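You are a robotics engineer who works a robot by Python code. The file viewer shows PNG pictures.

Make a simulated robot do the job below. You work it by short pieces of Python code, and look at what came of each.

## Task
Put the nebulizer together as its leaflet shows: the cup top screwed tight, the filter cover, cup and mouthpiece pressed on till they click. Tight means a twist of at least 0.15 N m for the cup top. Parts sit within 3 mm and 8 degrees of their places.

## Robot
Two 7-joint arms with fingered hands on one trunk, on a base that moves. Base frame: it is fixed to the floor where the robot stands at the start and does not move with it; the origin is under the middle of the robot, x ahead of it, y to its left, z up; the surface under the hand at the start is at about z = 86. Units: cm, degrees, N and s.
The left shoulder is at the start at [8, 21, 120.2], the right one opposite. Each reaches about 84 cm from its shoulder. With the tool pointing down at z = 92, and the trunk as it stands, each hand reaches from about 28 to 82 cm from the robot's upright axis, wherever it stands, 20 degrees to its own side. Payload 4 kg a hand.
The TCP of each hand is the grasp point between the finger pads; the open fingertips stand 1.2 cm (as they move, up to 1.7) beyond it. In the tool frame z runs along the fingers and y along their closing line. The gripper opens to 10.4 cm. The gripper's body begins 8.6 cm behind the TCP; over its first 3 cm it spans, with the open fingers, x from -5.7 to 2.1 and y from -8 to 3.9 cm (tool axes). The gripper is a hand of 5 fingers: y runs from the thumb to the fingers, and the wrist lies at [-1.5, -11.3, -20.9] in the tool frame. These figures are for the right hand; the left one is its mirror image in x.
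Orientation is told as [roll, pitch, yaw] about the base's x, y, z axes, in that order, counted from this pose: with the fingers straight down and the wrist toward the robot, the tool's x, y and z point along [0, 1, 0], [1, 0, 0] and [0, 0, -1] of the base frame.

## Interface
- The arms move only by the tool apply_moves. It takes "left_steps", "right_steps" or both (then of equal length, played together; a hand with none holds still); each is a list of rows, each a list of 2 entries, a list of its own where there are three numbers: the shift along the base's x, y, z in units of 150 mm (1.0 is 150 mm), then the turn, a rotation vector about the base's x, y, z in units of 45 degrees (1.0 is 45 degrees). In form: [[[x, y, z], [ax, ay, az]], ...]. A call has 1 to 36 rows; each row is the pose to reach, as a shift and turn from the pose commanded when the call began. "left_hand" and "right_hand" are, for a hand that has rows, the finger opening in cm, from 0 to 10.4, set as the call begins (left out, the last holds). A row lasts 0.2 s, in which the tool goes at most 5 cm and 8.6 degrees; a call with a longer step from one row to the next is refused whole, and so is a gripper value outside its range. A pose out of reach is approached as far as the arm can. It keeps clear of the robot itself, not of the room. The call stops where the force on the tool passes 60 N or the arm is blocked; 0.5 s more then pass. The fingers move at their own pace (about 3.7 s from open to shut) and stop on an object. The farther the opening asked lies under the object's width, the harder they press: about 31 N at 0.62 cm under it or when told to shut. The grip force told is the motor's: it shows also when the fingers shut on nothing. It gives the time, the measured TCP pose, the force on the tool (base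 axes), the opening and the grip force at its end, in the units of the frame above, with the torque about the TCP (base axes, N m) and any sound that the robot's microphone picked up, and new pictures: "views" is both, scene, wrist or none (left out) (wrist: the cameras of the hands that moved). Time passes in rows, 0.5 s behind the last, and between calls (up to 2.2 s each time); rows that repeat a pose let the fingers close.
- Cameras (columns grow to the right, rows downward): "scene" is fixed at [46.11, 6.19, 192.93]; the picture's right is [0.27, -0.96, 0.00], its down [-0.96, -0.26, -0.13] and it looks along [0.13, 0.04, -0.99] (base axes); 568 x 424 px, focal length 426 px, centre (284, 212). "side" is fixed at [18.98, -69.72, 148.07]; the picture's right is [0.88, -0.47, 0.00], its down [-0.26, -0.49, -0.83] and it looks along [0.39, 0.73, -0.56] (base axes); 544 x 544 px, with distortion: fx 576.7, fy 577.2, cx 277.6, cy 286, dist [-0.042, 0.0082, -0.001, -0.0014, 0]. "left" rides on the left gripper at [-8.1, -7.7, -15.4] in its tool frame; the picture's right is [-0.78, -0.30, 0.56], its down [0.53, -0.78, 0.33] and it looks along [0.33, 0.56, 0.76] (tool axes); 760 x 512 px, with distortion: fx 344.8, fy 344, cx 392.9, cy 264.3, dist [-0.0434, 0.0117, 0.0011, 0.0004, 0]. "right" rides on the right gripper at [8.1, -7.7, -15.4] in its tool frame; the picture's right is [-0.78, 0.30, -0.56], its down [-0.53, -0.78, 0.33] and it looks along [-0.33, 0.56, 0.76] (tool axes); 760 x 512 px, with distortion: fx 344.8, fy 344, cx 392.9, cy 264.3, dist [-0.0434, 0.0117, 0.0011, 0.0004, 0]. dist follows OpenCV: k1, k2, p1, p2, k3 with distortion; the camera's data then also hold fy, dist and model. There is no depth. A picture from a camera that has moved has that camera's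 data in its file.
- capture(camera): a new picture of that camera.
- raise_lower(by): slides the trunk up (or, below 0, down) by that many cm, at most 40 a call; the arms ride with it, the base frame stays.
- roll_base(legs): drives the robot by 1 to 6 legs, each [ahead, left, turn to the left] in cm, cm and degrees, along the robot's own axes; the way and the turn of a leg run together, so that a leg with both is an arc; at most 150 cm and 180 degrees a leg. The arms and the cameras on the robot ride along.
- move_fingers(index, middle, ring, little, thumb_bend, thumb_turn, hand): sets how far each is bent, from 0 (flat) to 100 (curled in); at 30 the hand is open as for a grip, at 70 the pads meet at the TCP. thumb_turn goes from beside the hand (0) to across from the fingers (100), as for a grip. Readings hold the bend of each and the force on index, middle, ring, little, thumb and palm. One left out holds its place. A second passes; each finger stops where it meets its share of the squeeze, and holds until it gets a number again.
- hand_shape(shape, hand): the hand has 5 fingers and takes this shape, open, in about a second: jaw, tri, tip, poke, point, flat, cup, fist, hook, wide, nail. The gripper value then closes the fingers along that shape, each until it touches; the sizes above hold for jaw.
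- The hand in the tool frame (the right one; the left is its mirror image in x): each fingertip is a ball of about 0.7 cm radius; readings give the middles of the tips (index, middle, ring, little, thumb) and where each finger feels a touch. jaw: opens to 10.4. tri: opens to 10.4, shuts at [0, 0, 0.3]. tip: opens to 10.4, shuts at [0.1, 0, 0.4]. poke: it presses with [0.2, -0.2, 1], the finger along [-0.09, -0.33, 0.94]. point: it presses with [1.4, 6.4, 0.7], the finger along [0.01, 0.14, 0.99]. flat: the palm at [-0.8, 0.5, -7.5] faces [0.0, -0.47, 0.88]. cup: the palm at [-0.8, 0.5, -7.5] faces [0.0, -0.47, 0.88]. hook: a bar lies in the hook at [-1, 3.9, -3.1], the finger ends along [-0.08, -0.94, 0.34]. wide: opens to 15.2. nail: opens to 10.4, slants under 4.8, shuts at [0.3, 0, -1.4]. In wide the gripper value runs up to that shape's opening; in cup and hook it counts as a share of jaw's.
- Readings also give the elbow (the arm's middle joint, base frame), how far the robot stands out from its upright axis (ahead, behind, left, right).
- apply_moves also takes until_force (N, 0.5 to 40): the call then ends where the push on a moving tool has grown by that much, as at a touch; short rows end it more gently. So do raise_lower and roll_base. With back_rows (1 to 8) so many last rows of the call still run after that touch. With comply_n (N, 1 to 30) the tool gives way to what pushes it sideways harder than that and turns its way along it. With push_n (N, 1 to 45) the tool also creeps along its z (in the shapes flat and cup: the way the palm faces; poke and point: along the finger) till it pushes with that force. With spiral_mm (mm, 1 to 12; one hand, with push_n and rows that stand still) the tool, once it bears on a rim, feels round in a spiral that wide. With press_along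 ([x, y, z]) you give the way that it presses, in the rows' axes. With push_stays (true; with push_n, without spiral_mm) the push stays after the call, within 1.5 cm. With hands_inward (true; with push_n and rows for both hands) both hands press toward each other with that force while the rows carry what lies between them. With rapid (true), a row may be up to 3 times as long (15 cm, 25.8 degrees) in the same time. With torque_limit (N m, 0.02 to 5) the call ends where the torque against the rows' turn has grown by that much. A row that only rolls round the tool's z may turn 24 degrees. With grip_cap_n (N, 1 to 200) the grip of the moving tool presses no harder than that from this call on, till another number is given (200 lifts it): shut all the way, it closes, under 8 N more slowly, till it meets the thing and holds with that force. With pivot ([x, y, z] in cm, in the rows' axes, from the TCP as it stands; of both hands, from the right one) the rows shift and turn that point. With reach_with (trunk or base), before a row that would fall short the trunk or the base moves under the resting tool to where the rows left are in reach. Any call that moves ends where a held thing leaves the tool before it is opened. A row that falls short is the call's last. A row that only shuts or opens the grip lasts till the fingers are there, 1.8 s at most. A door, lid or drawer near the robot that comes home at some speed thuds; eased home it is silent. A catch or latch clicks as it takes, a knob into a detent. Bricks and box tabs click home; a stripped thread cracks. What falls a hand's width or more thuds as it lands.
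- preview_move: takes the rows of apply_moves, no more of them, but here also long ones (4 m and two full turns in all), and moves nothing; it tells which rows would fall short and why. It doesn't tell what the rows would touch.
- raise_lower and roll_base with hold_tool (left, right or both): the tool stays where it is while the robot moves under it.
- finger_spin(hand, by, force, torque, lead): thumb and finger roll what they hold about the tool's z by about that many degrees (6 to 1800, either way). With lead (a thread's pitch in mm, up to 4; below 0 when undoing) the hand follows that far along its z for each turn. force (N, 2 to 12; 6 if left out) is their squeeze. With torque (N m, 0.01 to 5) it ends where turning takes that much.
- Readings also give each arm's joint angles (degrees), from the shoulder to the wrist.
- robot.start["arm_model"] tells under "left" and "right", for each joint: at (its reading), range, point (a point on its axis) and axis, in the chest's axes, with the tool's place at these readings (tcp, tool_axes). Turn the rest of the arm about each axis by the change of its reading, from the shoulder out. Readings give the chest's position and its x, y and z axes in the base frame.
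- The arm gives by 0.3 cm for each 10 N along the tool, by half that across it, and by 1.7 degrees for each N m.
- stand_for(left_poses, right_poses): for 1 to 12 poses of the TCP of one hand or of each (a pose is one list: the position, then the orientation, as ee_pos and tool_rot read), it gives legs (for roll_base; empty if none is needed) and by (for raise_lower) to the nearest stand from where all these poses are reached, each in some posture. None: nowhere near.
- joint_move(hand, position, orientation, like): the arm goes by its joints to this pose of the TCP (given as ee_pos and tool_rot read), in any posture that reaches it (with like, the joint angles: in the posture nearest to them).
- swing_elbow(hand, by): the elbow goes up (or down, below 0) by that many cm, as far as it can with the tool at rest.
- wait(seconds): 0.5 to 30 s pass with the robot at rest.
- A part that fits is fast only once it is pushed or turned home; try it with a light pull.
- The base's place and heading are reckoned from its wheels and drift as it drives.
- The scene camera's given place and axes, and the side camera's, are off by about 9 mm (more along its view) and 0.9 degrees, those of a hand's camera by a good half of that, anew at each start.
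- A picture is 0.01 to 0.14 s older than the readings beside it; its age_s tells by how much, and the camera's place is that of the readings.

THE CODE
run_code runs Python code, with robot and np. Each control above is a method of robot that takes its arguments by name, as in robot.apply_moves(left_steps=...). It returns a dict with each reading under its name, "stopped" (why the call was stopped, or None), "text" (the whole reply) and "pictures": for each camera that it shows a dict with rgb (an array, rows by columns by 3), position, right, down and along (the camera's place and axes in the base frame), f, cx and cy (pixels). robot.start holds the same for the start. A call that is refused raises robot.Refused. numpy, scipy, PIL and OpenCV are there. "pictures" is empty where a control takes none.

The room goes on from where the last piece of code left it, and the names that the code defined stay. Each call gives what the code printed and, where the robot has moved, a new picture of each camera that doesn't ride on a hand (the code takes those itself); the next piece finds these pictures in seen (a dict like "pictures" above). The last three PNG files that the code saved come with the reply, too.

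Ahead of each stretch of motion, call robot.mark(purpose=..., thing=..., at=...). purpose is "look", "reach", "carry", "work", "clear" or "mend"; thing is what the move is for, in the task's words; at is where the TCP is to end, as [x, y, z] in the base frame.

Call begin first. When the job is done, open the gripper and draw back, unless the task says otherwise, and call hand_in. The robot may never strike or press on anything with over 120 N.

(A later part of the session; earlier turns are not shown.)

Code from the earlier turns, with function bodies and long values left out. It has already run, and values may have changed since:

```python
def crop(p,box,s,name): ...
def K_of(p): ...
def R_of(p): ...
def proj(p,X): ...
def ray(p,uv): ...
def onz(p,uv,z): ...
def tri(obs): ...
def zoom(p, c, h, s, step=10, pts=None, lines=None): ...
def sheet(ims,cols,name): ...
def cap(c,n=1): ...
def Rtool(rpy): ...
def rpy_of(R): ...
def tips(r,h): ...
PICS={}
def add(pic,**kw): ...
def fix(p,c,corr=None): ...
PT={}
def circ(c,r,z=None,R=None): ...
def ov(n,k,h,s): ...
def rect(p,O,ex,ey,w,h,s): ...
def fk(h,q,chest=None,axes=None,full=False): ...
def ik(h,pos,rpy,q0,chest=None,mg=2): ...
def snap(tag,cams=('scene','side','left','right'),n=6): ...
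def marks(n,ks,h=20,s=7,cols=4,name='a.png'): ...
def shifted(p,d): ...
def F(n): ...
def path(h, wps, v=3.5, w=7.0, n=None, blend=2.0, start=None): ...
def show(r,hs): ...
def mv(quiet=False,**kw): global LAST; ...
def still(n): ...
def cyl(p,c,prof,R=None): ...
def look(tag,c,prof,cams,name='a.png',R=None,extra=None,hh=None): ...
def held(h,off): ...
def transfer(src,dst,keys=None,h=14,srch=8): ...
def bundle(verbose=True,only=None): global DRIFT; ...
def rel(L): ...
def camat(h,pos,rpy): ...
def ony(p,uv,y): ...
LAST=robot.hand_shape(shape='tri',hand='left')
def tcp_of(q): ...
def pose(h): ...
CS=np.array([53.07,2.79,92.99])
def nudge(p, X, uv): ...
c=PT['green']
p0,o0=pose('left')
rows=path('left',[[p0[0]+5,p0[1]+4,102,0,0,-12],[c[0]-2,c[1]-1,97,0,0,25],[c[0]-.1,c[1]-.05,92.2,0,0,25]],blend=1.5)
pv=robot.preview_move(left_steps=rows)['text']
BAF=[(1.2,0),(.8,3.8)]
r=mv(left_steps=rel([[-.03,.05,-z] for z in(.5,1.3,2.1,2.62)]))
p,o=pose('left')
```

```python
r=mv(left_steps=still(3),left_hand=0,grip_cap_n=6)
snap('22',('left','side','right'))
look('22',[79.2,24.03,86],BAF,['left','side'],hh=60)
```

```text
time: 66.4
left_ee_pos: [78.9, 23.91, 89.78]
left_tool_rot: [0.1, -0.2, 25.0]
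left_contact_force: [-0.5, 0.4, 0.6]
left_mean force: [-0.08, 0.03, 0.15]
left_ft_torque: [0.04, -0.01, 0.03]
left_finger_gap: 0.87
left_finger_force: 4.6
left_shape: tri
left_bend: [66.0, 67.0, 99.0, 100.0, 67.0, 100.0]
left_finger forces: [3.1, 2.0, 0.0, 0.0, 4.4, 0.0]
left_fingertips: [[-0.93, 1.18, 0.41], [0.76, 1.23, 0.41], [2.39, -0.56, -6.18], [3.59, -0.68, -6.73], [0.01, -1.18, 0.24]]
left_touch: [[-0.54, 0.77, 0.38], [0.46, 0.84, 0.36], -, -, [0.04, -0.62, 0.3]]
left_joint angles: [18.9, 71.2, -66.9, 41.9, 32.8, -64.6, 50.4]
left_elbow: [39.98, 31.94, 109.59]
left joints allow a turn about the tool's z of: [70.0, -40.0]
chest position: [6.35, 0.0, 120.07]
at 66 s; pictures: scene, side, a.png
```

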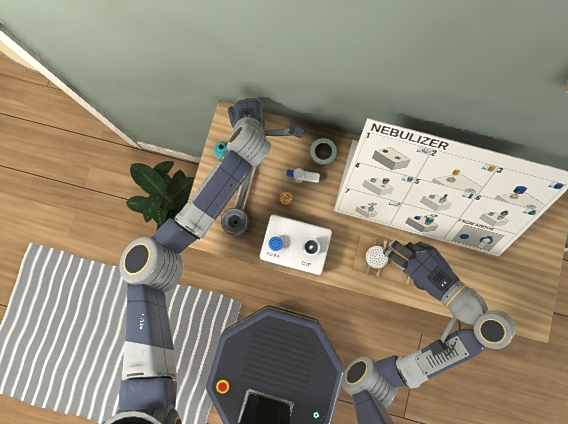

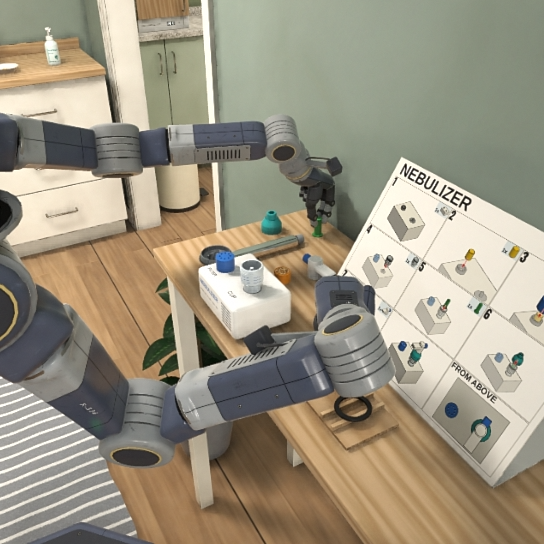

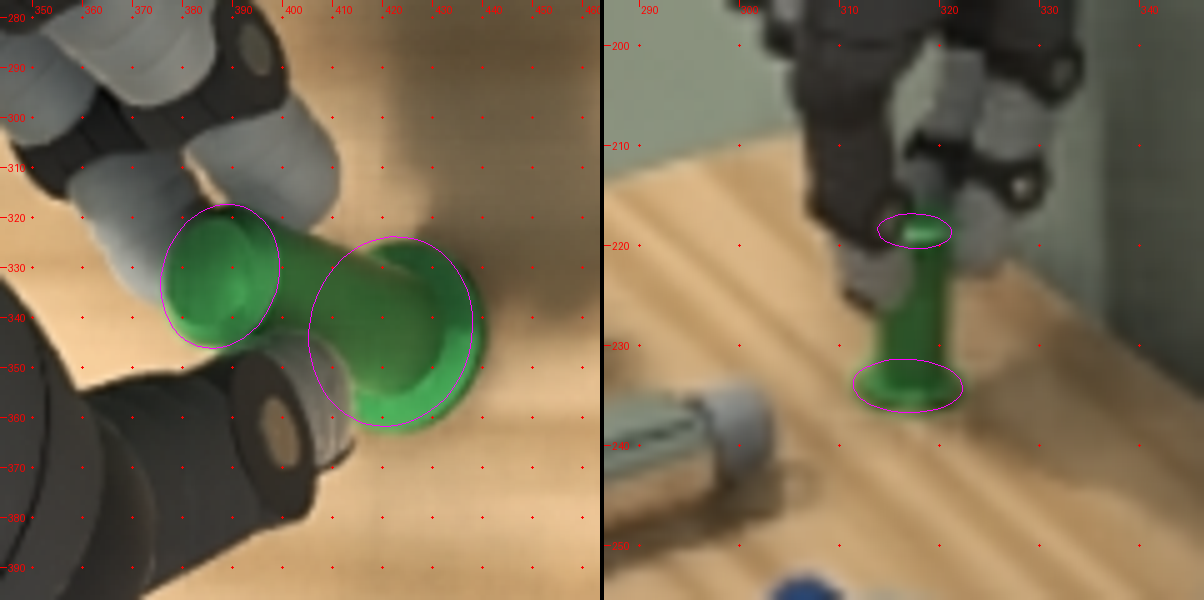

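```python
t=np.array([CS[0]+.05,CS[1],101.8])-Rtool([0,0,-20])@np.array([0,.12,0])
robot.mark(purpose='carry',thing='baffle',at=[t[0],t[1],98.6])
p0,_=pose('left')
rows=path('left',[[p0[0]-.8,p0[1],98,0,0,25],[62,10,105,0,0,-8],[t[0],t[1],105.3,0,0,-20],[t[0],t[1],t[2],0,0,-20]],blend=1.6)
pv=robot.preview_move(left_steps=rows)['text']; print(len(rows),pv)
assert 'every row is in reach' in pv
r=mv(left_steps=rows,grip_cap_n=8)
snap('23',('left','side','right'))
b=held('left',[0,.12,3.72]); print(b,pose('left'))
look('23',b,BAF,['left','side','right'],extra=[(CS,[(1.8,4.5),(1.55,4.5)])],hh=50)
```

```text
16 every row is in reach
left fingertips at the last pose, as now bent (base frame): [[53.7, 1.7, 101.5], [54.3, 3.3, 101.5], [53.2, 5.4, 108.1], [53.5, 6.5, 108.6], [51.8, 3.3, 101.6]]
time: 70.8
left_ee_pos: [53.01, 3.07, 101.91]
left_tool_rot: [-0.1, 0.2, -20.0]
left_contact_force: [-0.1, 0.1, 0.7]
left_ft_torque: [0.02, -0.03, -0.01]
left_finger_gap: 0.71
left_finger_force: 8.2
left_shape: tri
left_bend: [66.0, 67.0, 100.0, 100.0, 67.0, 100.0]
left_finger forces: [4.7, 2.6, 0.0, 0.1, 7.2, 0.1]
left_fingertips: [[-0.89, 1.13, 0.46], [0.94, 1.12, 0.43], [2.6, -0.55, -6.48], [3.73, -0.62, -7.09], [0.01, -1.18, 0.24]]
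left_touch: [[-0.56, 0.72, 0.39], [0.58, 0.63, 0.38], -, -, [0.01, -0.58, 0.33]]
left_joint angles: [26.0, 70.8, -68.8, 109.3, 47.2, -92.8, 49.2]
left_elbow: [38.37, 35.07, 109.57]
left joints allow a turn about the tool's z of: [200.0, -140.0]
chest position: [6.32, -0.03, 120.21]
[53.19  3.04 98.01] (array([ 53.1 ,   3.09, 101.73]), array([ -0.11,   0.3 , -20.18]))
at 71 s; pictures: scene, side, a.png
```

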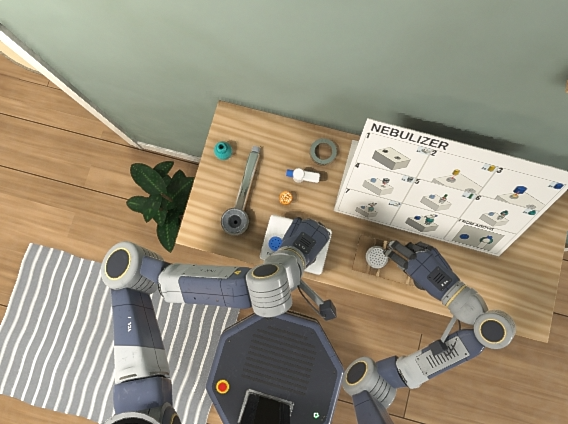

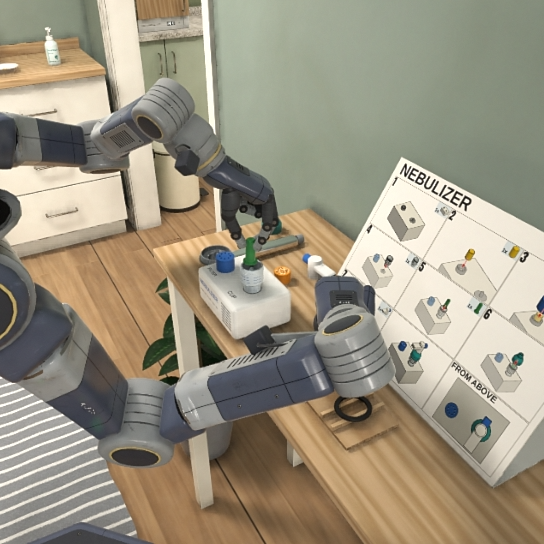

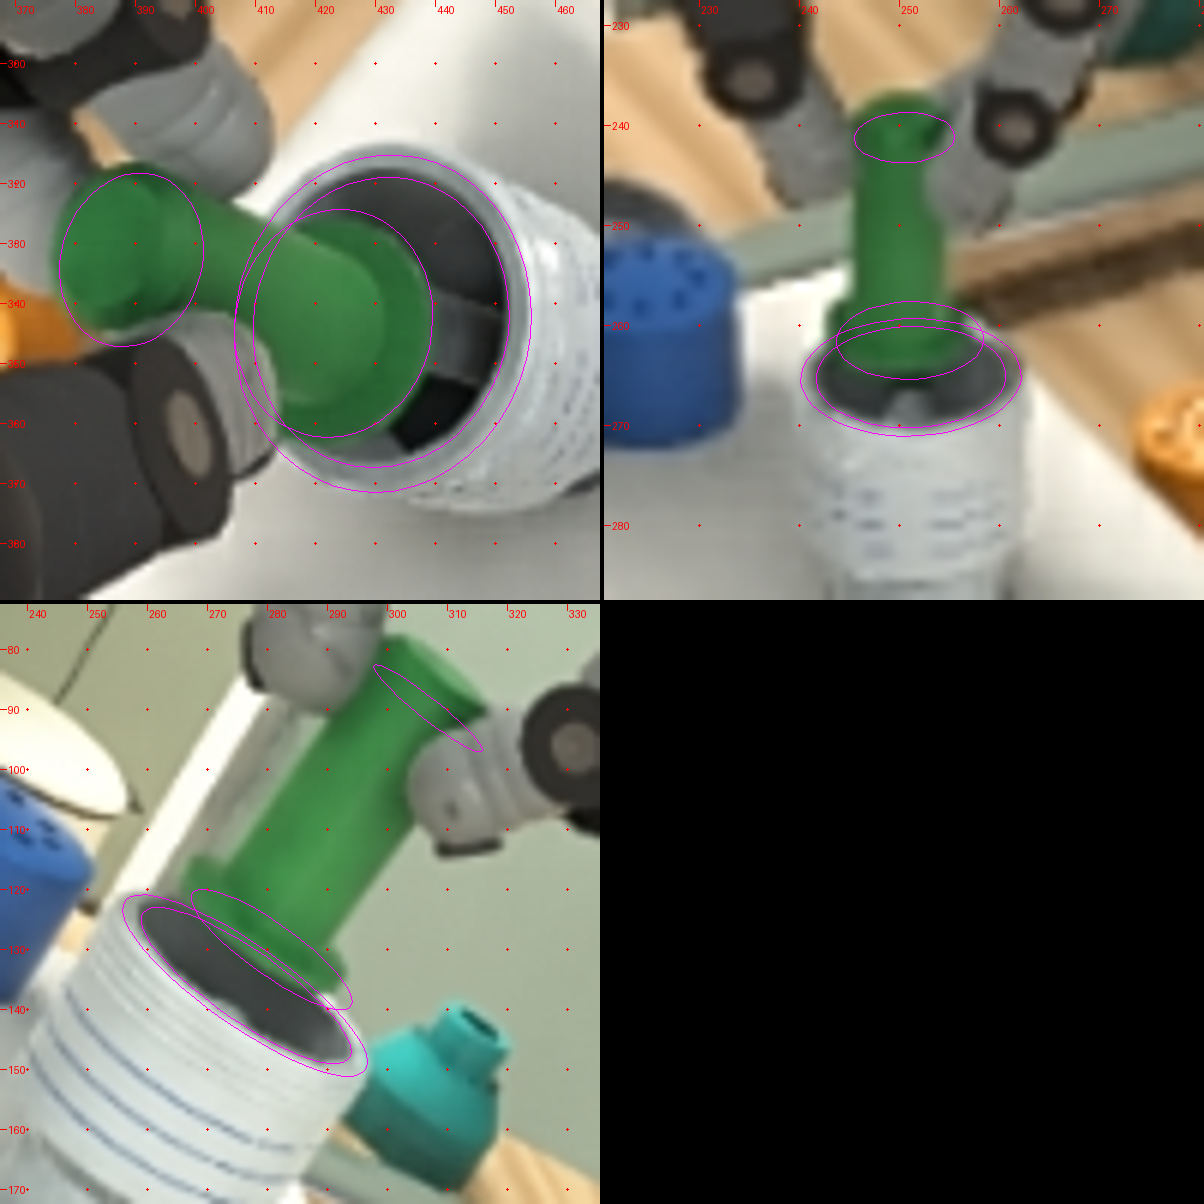

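```python
RIM=CS+[0,0,4.5]
pl=F('left23'); pl=nudge(pl,RIM,proj(pl,RIM)[0]+[-.3,-.9]); pr=F('right23'); pr=nudge(pr,RIM,proj(pr,RIM)[0]+[-.1,-.3]); ps=F('side23')
bot=tri([(pl,(424.4,344.8)),(ps,(250.1,260.7)),(pr,(279.2,127.6))]); top=tri([(pl,(385.8,330.2)),(ps,(250.2,238.9)),(pr,(309,83.6))])
print(bot,top,RIM)
ims=[]
for p,h in((pl,50),(ps,25),(pr,50)):
    L=cyl(p,bot[0],[(1.22,0)])+cyl(p,top[0],[(.62,0)])+cyl(p,RIM,[(1.57,0)]); ims.append(zoom(p,np.mean(np.vstack(L),0),h,300//h,10,lines=L))
sheet(ims,2,'a.png')
```

```text
(array([52.97,  3.04, 98.14]), [array([-0.8, -0.6]), array([-0.2,  0.5]), array([ 0.2, -0.5])]) (array([ 53.08,   2.97, 102.3 ]), [array([0. , 0.2]), array([-0.1,  0.1]), array([0.4, 0.1])]) [53.07  2.79 97.49]
at 71 s; pictures: a.png
```

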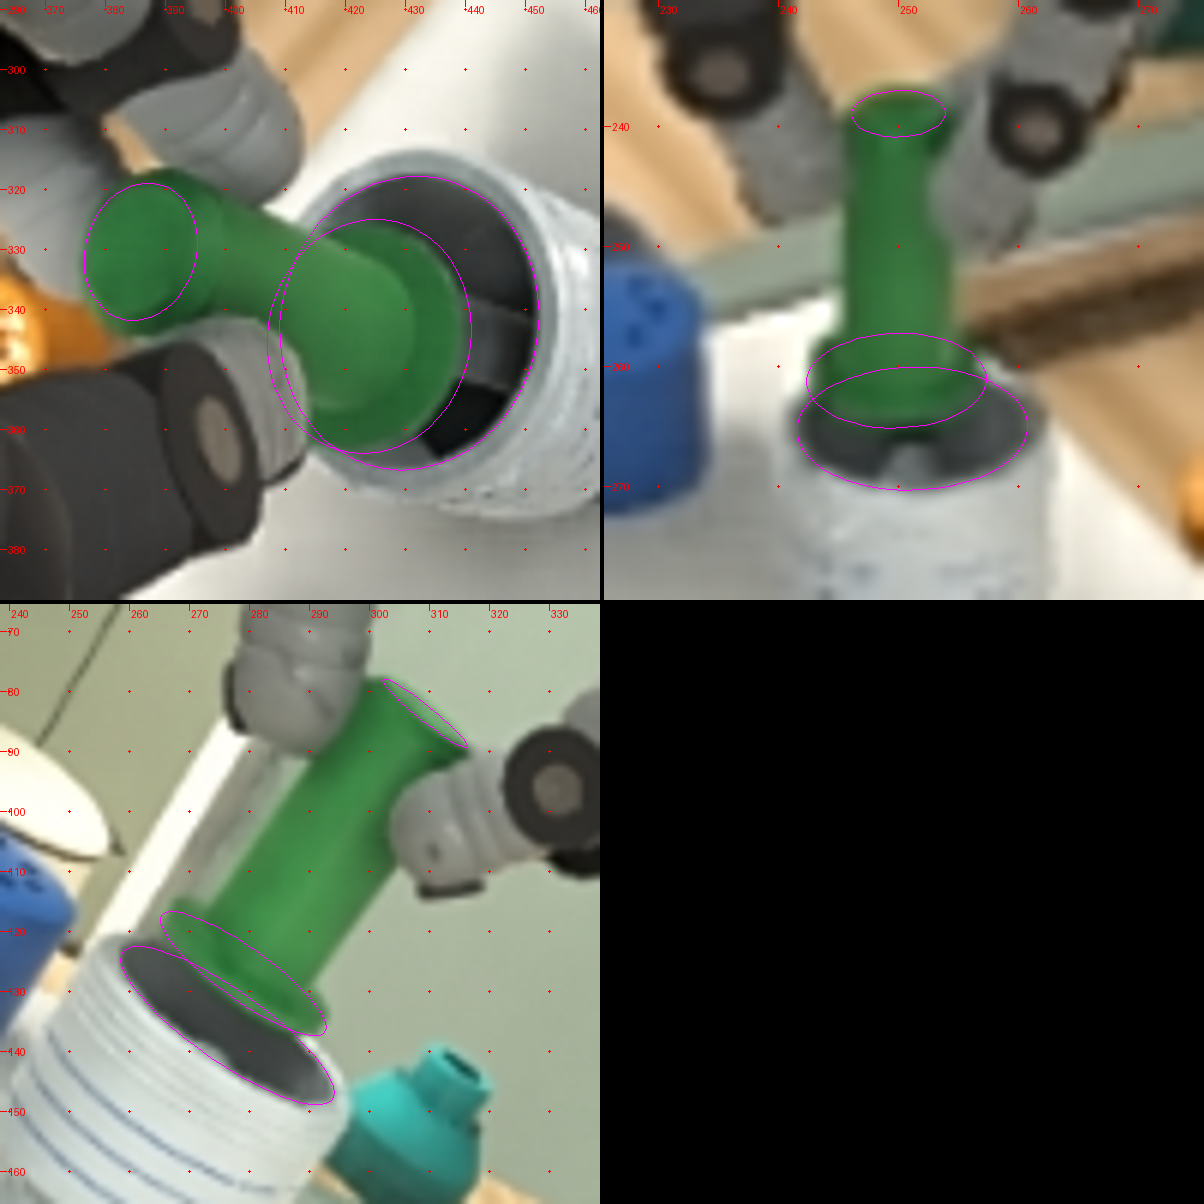

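```python
r=mv(left_steps=rel([[.05,-.24,-z] for z in(.15,.45,.8,1.1,1.4,1.7,2.0,2.3,2.6,2.9,3.15,3.35,3.55)]),until_force=2.5)
snap('24',('left','side','right'))
b=held('left',[0,.12,3.72]); print(b,pose('left'))
look('24',CS,[(1.8,4.5),(1.55,4.5),(.62,5.8)],['left','side','right'],hh=50)
```

```text
time: 73.8
left_ee_pos: [53.1, 2.65, 98.89]
left_tool_rot: [-0.1, 0.3, -20.0]
left_contact_force: [-0.7, 1.6, -0.2]
left_ft_torque: [0.01, -0.02, 0.01]
left_finger_gap: 0.62
left_finger_force: 7.9
left_shape: tri
left_bend: [66.0, 67.0, 100.0, 100.0, 67.0, 100.0]
left_finger forces: [4.8, 2.9, 0.1, 0.0, 7.6, 0.0]
left_fingertips: [[-0.89, 1.13, 0.46], [0.94, 1.12, 0.43], [2.6, -0.55, -6.48], [3.73, -0.62, -7.09], [0.01, -1.18, 0.24]]
left_touch: [[-0.65, 0.68, 0.42], [0.53, 0.68, 0.4], -, -, [-0.05, -0.58, 0.33]]
left_joint angles: [26.8, 67.4, -73.4, 109.0, 43.0, -89.1, 49.8]
left_elbow: [37.62, 35.19, 108.3]
left joints allow a turn about the tool's z of: [200.0, -130.0]
chest position: [6.31, -0.02, 120.22]
stopped in row 13 (left hand): the force on the tool changed by as much as was asked; the commanded pose now lies on the row's line, as far along as the tool got
STOPPED stopped in row 13 (left hand): the force on the tool changed by as much as was asked; the commanded pose now lies on the row's line, as far along as the tool got
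[53.18  2.72 95.1 ] (array([53.08,  2.75, 98.82]), array([ -0.01,   0.26, -19.97]))
at 74 s; pictures: scene, side, a.png
```

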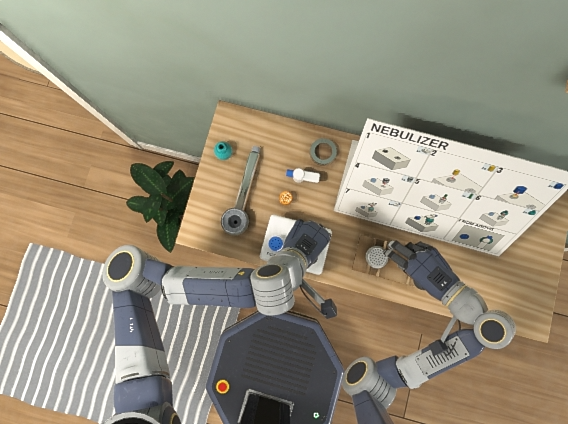

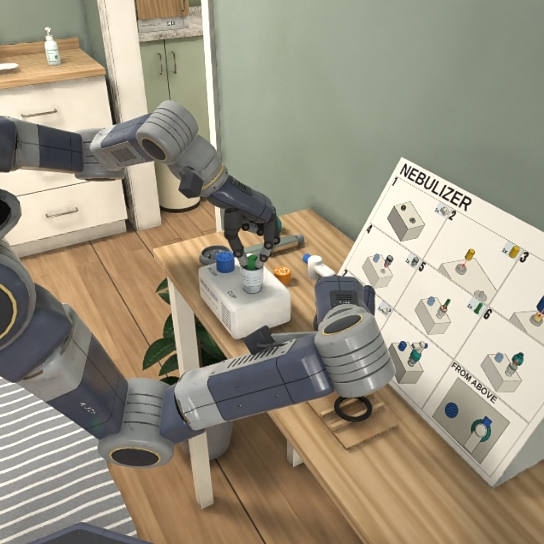

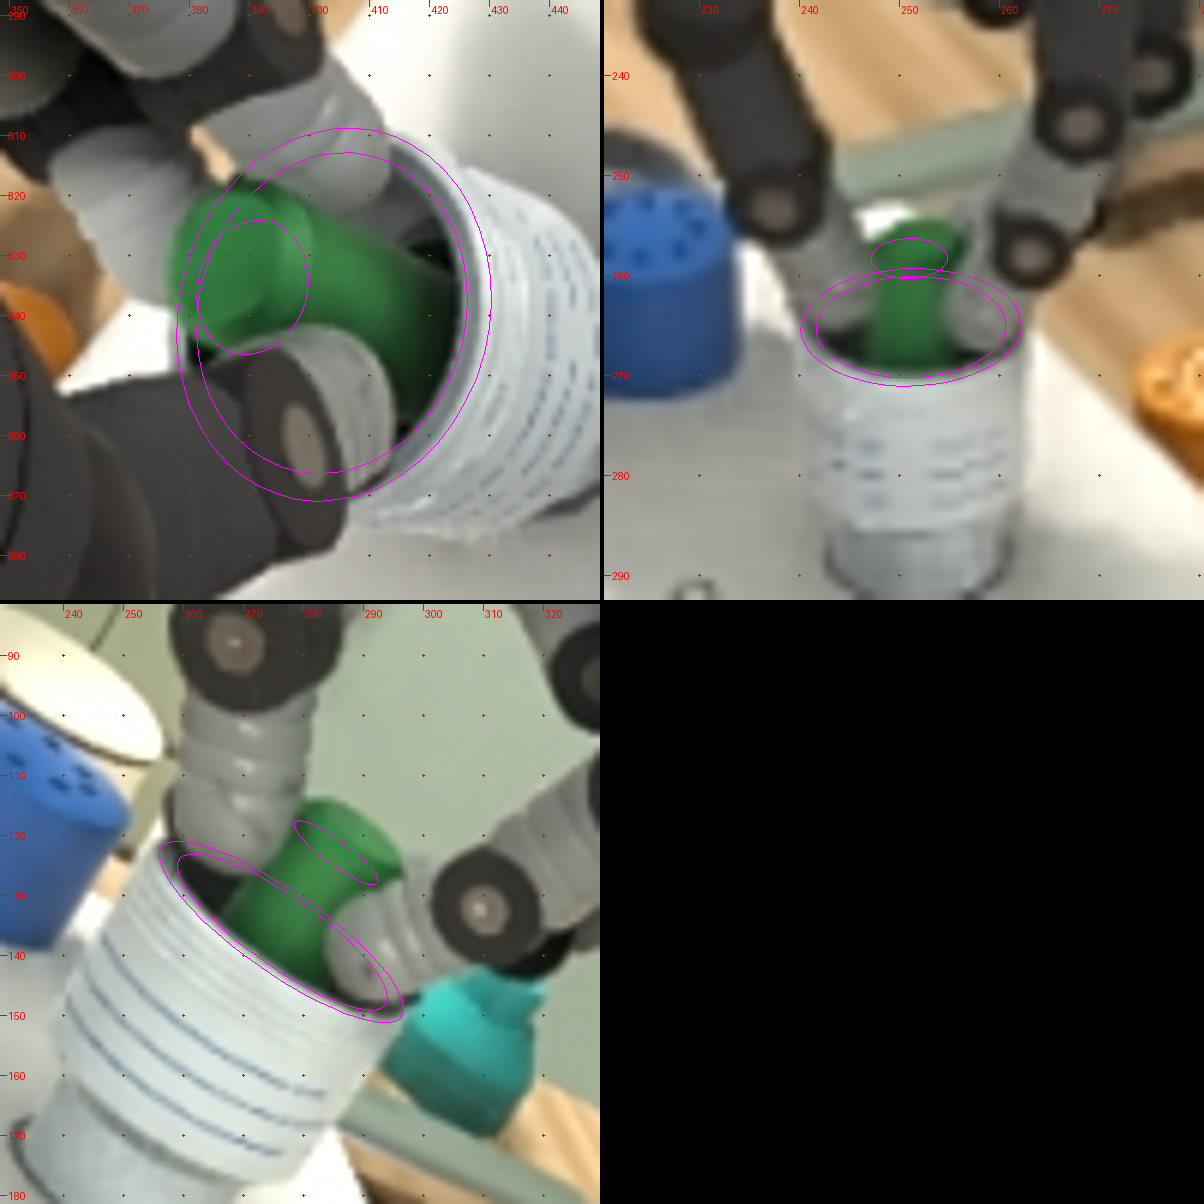

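```python
r=mv(left_steps=rel([[-.03,.04,-z] for z in(.12,.22,.22,.22)]))
snap('25',('left','side','right'))
look('25',CS,[(1.8,4.5),(.62,5.8)],['left','right'],hh=50)
```

```text
time: 74.7
left_ee_pos: [53.09, 2.68, 98.84]
left_tool_rot: [-0.1, -0.1, -20.0]
left_contact_force: [1.0, 1.0, 5.8]
left_mean force: [1.01, 0.47, 5.04]
left_ft_torque: [-0.07, -0.05, 0.04]
left_finger_gap: 0.62
left_finger_force: 8.1
left_shape: tri
left_bend: [66.0, 67.0, 100.0, 100.0, 67.0, 100.0]
left_finger forces: [10.5, 2.9, 0.1, 0.0, 7.7, 0.0]
left_fingertips: [[-0.89, 1.13, 0.46], [0.94, 1.12, 0.43], [2.6, -0.55, -6.48], [3.73, -0.62, -7.09], [0.01, -1.18, 0.24]]
left_touch: [[-0.81, 1.01, 0.8], [0.52, 0.66, 0.46], -, -, [0.03, -0.67, 0.31]]
left_joint angles: [27.0, 67.1, -73.5, 109.3, 42.6, -88.9, 49.9]
left_elbow: [37.29, 35.19, 107.76]
left joints allow a turn about the tool's z of: [200.0, -130.0]
chest position: [6.28, -0.02, 120.23]
at 75 s; pictures: scene, side, a.png
```

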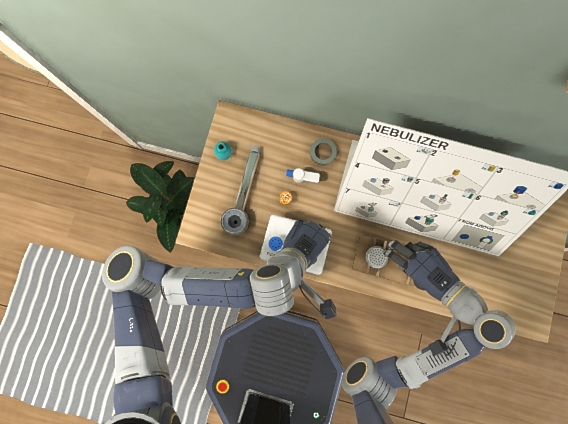

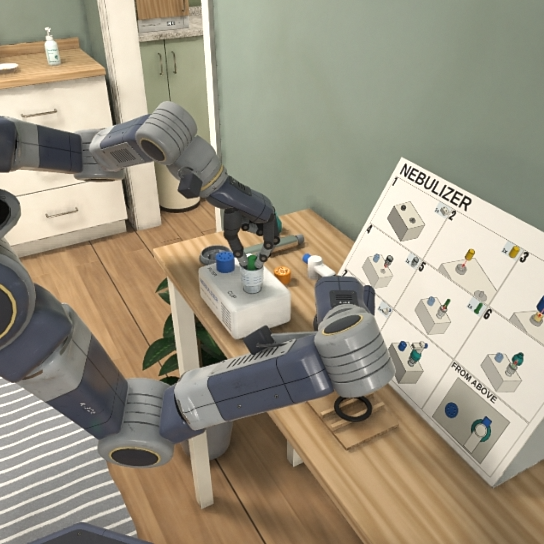

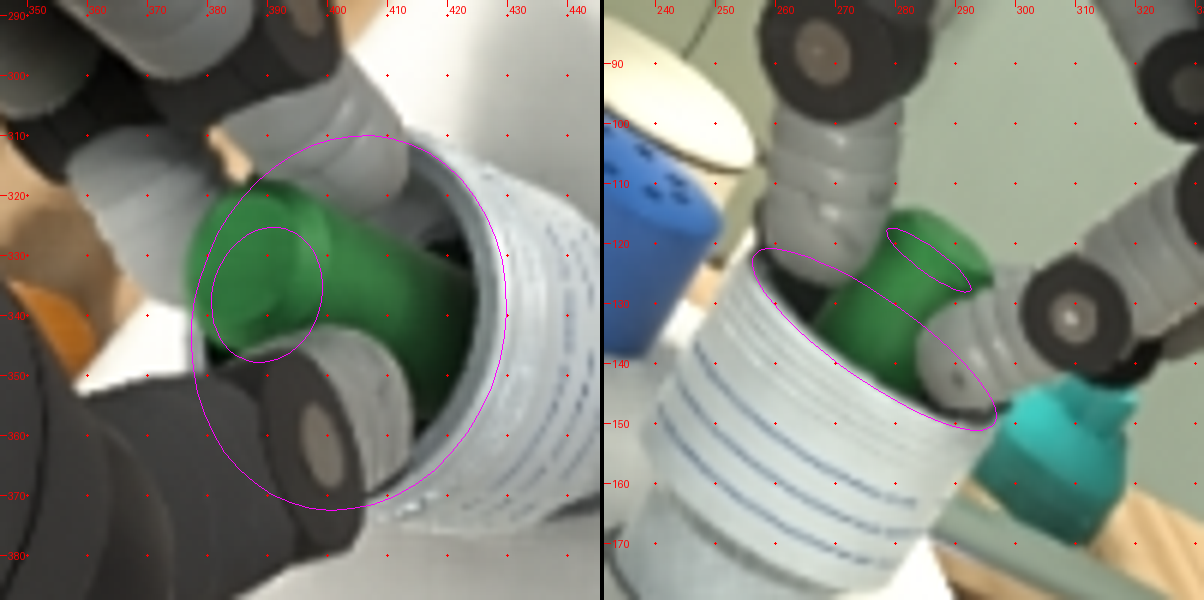

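```python
c=PT['teal']; p0,o0=pose('left')
robot.mark(purpose='clear',thing='baffle',at=[p0[0],p0[1],102.3])
r=mv(quiet=True,left_steps=rel([[0,0,z] for z in(.3,.35,.4,.9,2.1,3.6)]),left_hand=6.2)
print(r['left_finger_gap'],r['left_contact_force'],[l for l in r['text'].split('\n') if 'heard' in l])
p0,o0=pose('left')
robot.mark(purpose='reach',thing='cup top',at=[c[0],c[1],87.4])
rows=path('left',[[p0[0]+4,p0[1]+6,103,0,0,-15],[c[0]-1,c[1]-1.5,97,0,0,10],[c[0],c[1],92.6,0,0,10]],blend=1.5)
pv=robot.preview_move(left_steps=rows)['text']; print(len(rows),pv)
assert 'every row is in reach' in pv
r=mv(left_steps=rows)
snap('26')
TOP=[(2.27,0),(2.27,1.5),(1.35,3.0),(1.08,3.0),(1.08,4.1),(.65,4.27)]
look('26',[c[0],c[1],86],TOP,['left','side','right'],hh=50)
look('26',CS,[(1.8,4.5),(.62,5.8)],['right','side','scene'],hh=50,name='b.png')
print(pose('left'))
```

```text
6.25 [0.9, 0.3, -0.7] []
13 every row is in reach
left fingertips at the last pose, as now bent (base frame): [[75.1, 30.5, 92.3], [74.8, 32.2, 92.3], [70.0, 33.0, 98.2], [69.7, 34.2, 99.0], [67.3, 30.0, 92.4]]
time: 80.1
left_ee_pos: [71.22, 30.74, 92.78]
left_tool_rot: [0.2, -0.2, 9.6]
left_contact_force: [0.4, -0.3, 0.2]
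left_ft_torque: [-0.02, -0.01, -0.03]
left_finger_gap: 6.26
left_finger_force: 0.1
left_shape: tri
left_bend: [46.0, 46.0, 95.0, 96.0, 45.0, 100.0]
left_finger forces: [0.1, 0.0, 0.1, 0.1, 0.0, 0.0]
left_fingertips: [[-0.9, 3.76, 0.33], [0.9, 3.87, 0.37], [2.5, -0.76, -5.46], [3.57, -0.78, -6.21], [0.07, -3.9, 0.3]]
left_joint angles: [43.6, 65.4, -66.8, 70.2, 40.5, -68.3, 29.5]
left_elbow: [32.3, 40.8, 107.0]
left joints allow a turn about the tool's z of: [80.0, -100.0]
chest position: [6.38, 0.11, 120.23]
(array([71.11, 30.71, 92.68]), array([ 0.17, -0.22,  9.59]))
at 80 s; pictures: scene, side, a.png, b.png
```

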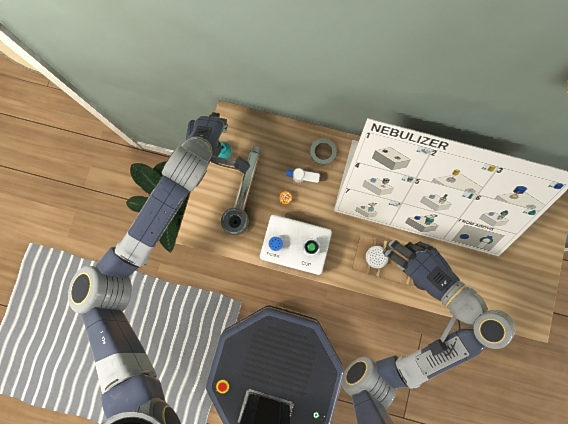

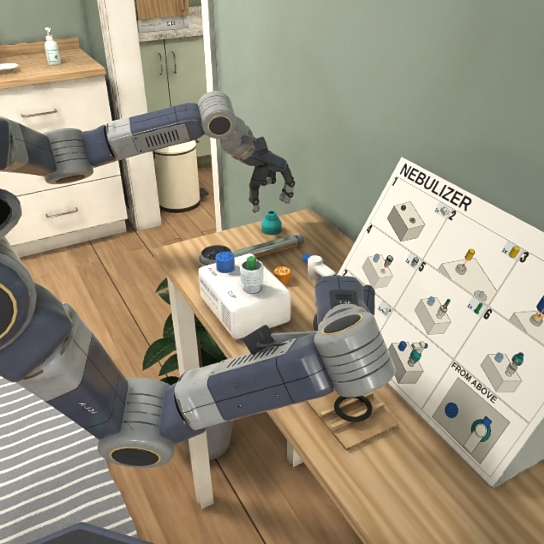

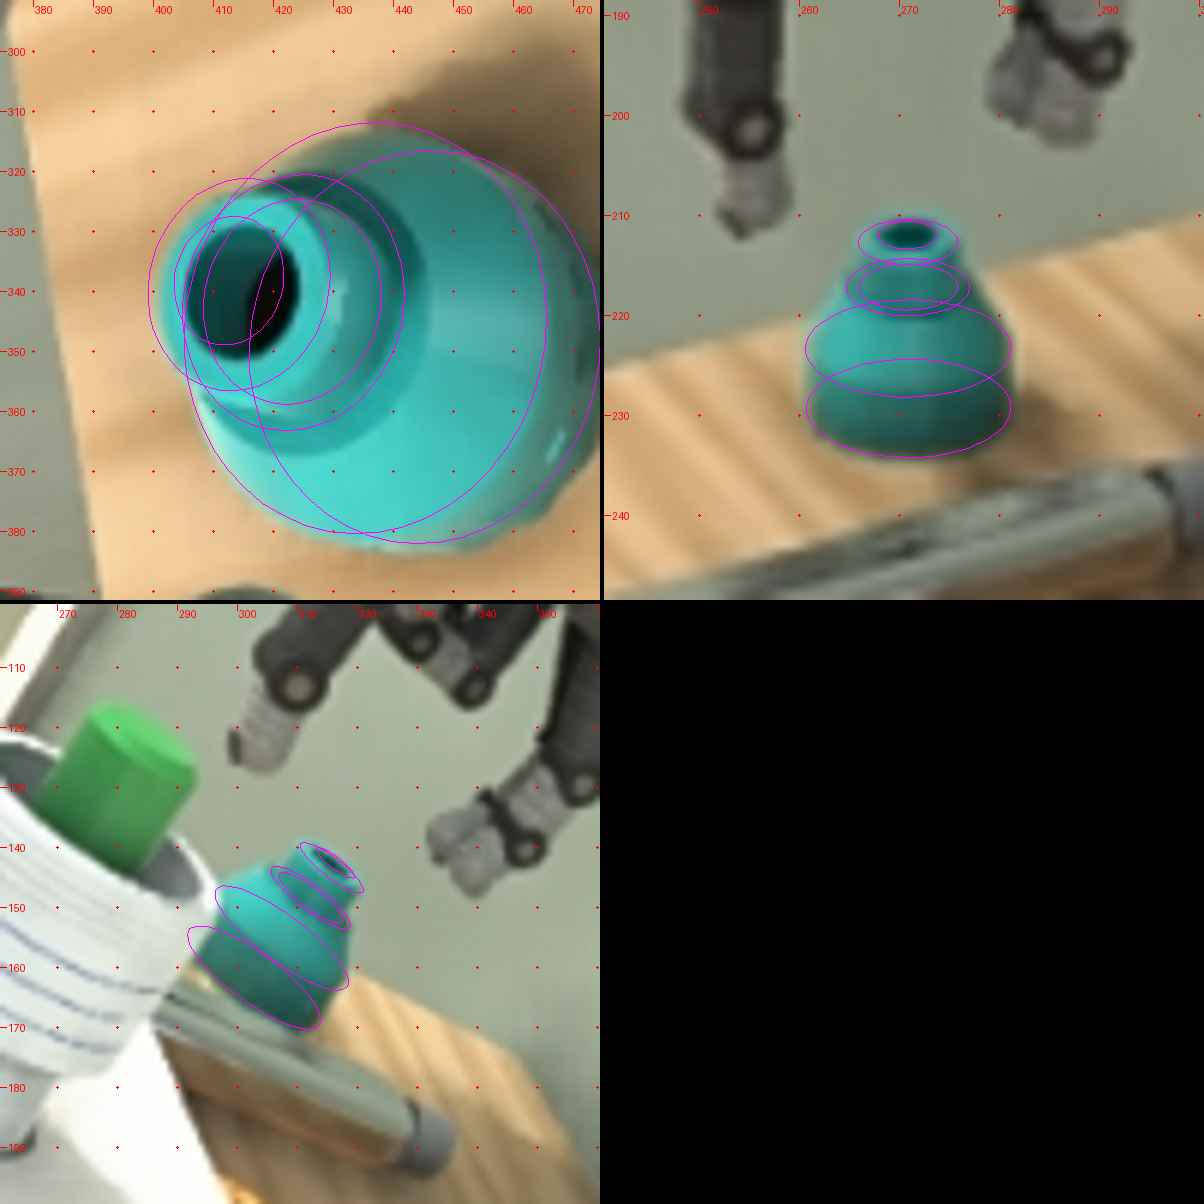

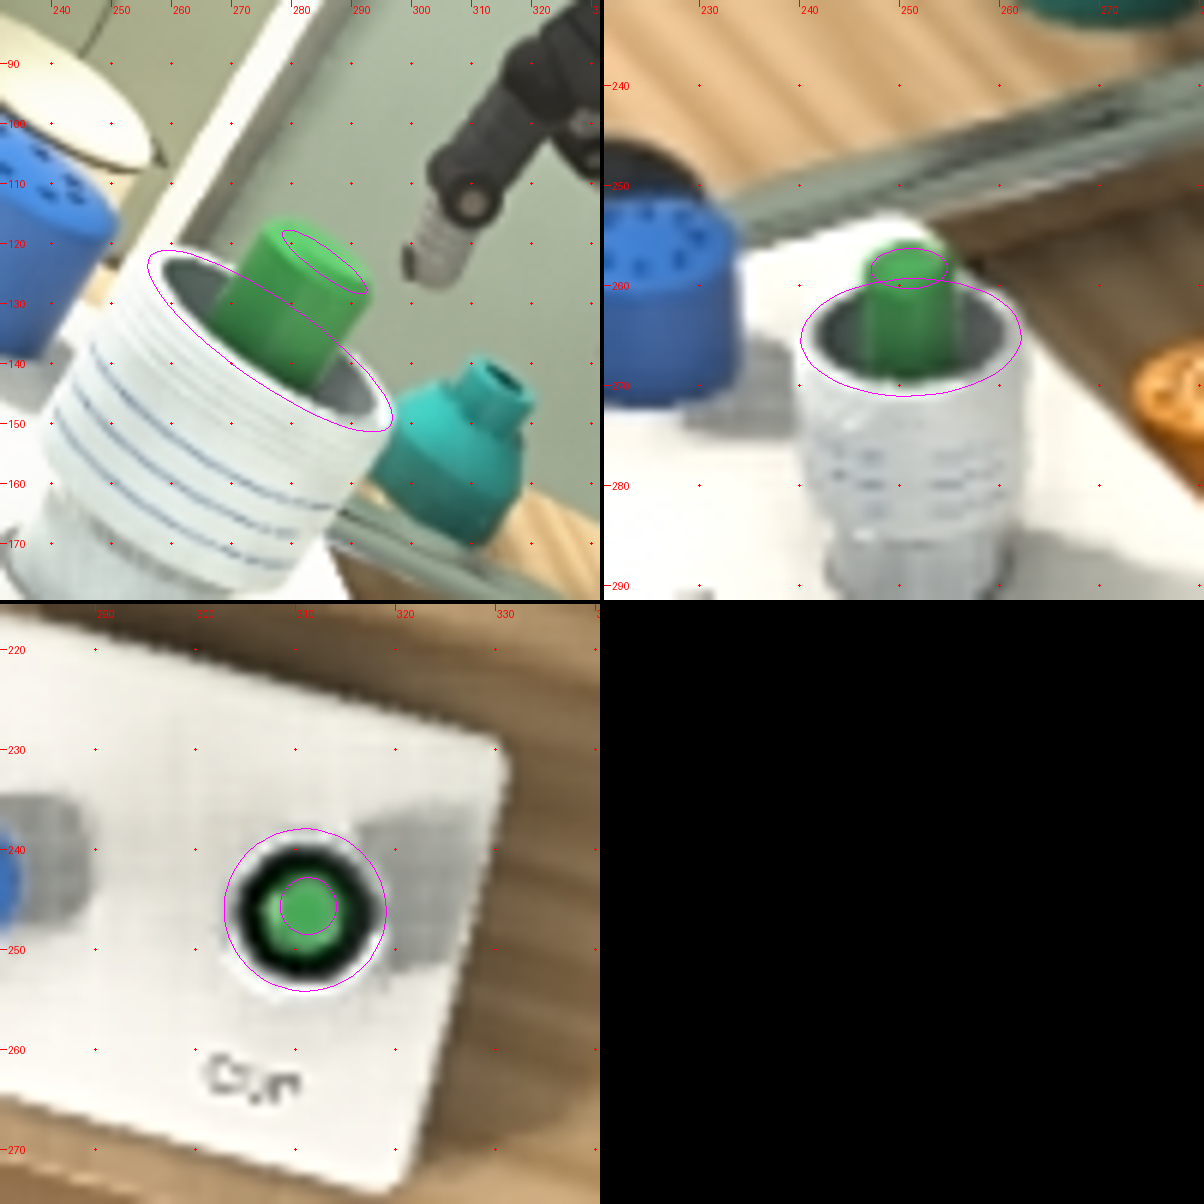

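```python
X=onz(F('left26'),(414.7,340.1),90.27); p0,o0=tcp_of(PICS['left26'][1]); d=X-p0+Rtool(o0)@np.array([0,.12,0]); print(X,d)
r=mv(left_steps=rel([[d[0]*f,d[1]*f,-z,-.15*f,.2*f,0] for f,z in((.5,.6),(1,1.8),(1,3.1),(1,4.2),(1,4.9),(1,5.2))]))
snap('27',('left','side','right'))
TOP=[(2.3,0),(2.3,1.4),(.68,4.27)]
look('27',[c[0],c[1],86],TOP,['left','side','right'],hh=60); print(pose('left'))
```

```text
[71.17 30.57 90.27] [ 0.17 -0.12 -2.41]
time: 81.8
left_ee_pos: [71.37, 30.63, 87.32]
left_tool_rot: [0.0, 0.1, 9.9]
left_contact_force: [-0.1, 0.1, 0.2]
left_ft_torque: [-0.01, 0.01, 0.04]
left_finger_gap: 6.26
left_finger_force: 0.1
left_shape: tri
left_bend: [46.0, 46.0, 95.0, 96.0, 45.0, 100.0]
left_finger forces: [0.0, 0.0, 0.0, 0.1, 0.0, 0.1]
left_fingertips: [[-0.9, 3.76, 0.33], [0.9, 3.87, 0.37], [2.5, -0.76, -5.46], [3.57, -0.78, -6.21], [0.07, -3.9, 0.3]]
left_joint angles: [43.0, 60.6, -69.5, 66.3, 37.4, -61.8, 30.1]
left_elbow: [31.51, 40.04, 104.85]
left joints allow a turn about the tool's z of: [80.0, -90.0]
chest position: [6.38, 0.1, 120.26]
(array([71.32, 30.46, 87.39]), array([-0.16, -0.02,  9.79]))
at 82 s; pictures: scene, side, a.png
```

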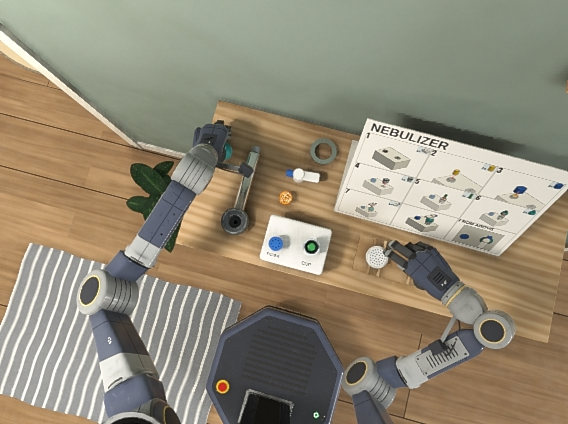

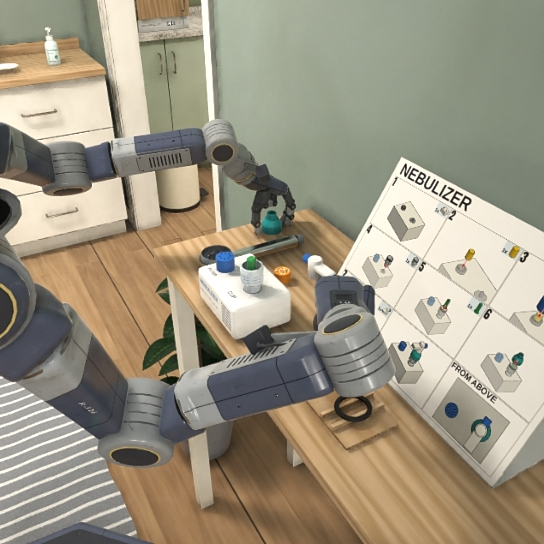

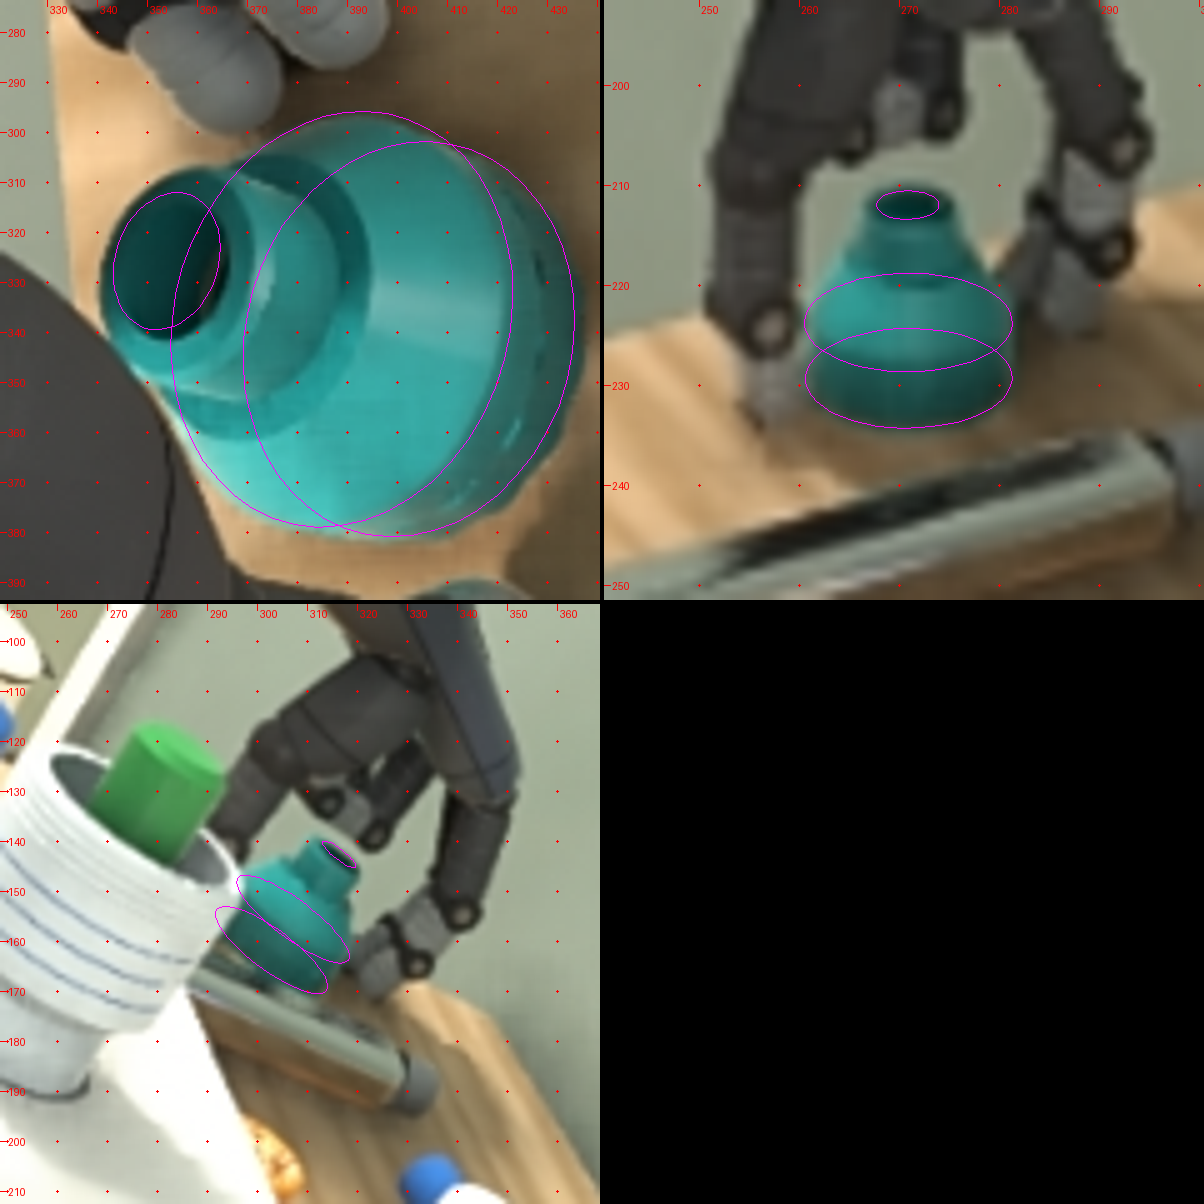

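```python
X=onz(F('left27'),(355.7,327.3),90.27); p0,o0=tcp_of(PICS['left27'][1]); print(Rtool(o0).T@(X-p0))
r=mv(left_steps=rel([[0,.1,-.03]]*6),left_hand=0,grip_cap_n=7)
snap('28',('left','side','right'))
look('28',[c[0],c[1],86],TOP,['left','side'],hh=60); print(pose('left'))
p0,o0=pose('left')
def absrows(Q,p0,o0): return [[((np.array(q[:3])-p0)/15).tolist(),(np.array([0,0,q[5]-o0[2]])/45).tolist()] for q in Q]
for y0 in (30,45,60):
    Q=[[p0[0],p0[1],98,0,0,10],[53,2.8,103,0,0,y0],[53,2.8,98.5,0,0,y0]]+[[53,2.8,98.3,0,0,y] for y in np.arange(y0-15,-200,-15)]
    print(y0,robot.preview_move(left_steps=absrows(Q,p0,o0))['text'].split('\n')[:-1])
q=np.array([27,67,-73.5,109,42.6,-89,50.])
for ys in (range(-20,91,15),range(-20,-200,-15)):
    qq=q.copy()
    for y in ys:
        qq,e=ik('left',np.array([53,2.8,98.3]),[0,0,y],qq,LAST['chest position']); print(y,qq.round(),round(e,2))
```

```text
[ 0.14 -0.1  -2.88]
time: 83.5
left_ee_pos: [71.38, 30.64, 87.52]
left_tool_rot: [0.0, 0.0, 9.9]
left_contact_force: [-0.1, 0.1, 0.8]
left_mean force: [0.11, 0.12, 0.25]
left_ft_torque: [0.0, -0.03, -0.02]
left_finger_gap: 3.68
left_finger_force: 6.5
left_shape: tri
left_bend: [56.0, 56.0, 98.0, 99.0, 55.0, 100.0]
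left_finger forces: [3.7, 4.0, 0.1, 0.0, 7.4, 0.1]
left_fingertips: [[-0.9, 2.52, 0.47], [0.86, 2.51, 0.38], [2.48, -0.69, -5.97], [3.53, -0.73, -6.59], [0.01, -2.89, 0.33]]
left_touch: [[-0.86, 2.01, 0.61], [0.68, 2.05, 0.62], -, -, [0.0, -2.37, 0.4]]
left_joint angles: [43.1, 60.6, -69.4, 66.4, 37.4, -61.8, 29.9]
left_elbow: [31.52, 40.0, 104.97]
left joints allow a turn about the tool's z of: [80.0, -90.0]
chest position: [6.37, 0.1, 120.26]
(array([71.36, 30.58, 87.35]), array([-0.09, -0.02,  9.9 ]))
30 ['every row is in reach']
45 ['every row is in reach']
60 ['every row is in reach']
-20 [ 28.  66. -74. 109.  42. -88.  49.] 0.0
-5 [ 22.  66. -74. 108.  35. -98.  65.] 0.0
10 [  15.   67.  -73.  105.   31. -108.   79.] 0.0
25 [  11.   75.  -79.  100.   39. -113.   99.] 0.0
40 [   7.   85.  -88.   94.   54. -113.  119.] 0.0
55 [   3.   92.  -94.   86.   67. -113.  134.] 0.0
70 [  -2.   96. -100.   78.   79. -113.  146.] 0.0
85 [  -5.   99. -106.   70.   90. -113.  156.] 0.0
-20 [ 28.  66. -74. 109.  42. -88.  49.] 0.0
-35 [ 32.  66. -73. 108.  51. -80.  31.] 0.0
-50 [ 34.  66. -72. 104.  62. -76.  11.] 0.0
-65 [ 34.  65. -69.  98.  73. -76.  -9.] 0.0
-80 [ 31.  66. -67.  91.  82. -79. -28.] 0.0
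-95 [ 28.  67. -65.  84.  90. -85. -45.] 0.0
-110 [ 23.  69. -64.  76.  96. -92. -61.] 0.0
-125 [ 18.  72. -63.  67.  99. -99. -76.] 0.0
-140 [  13.   75.  -64.   60.  101. -106.  -90.] 0.0
-155 [   8.   78.  -66.   53.  102. -113. -104.] 0.0
-170 [   4.   86.  -84.   47.  114. -113. -120.] 0.0
-185 [  -1.   93. -102.   44.  125. -113. -137.] 0.0
at 83 s; pictures: scene, side, a.png
```

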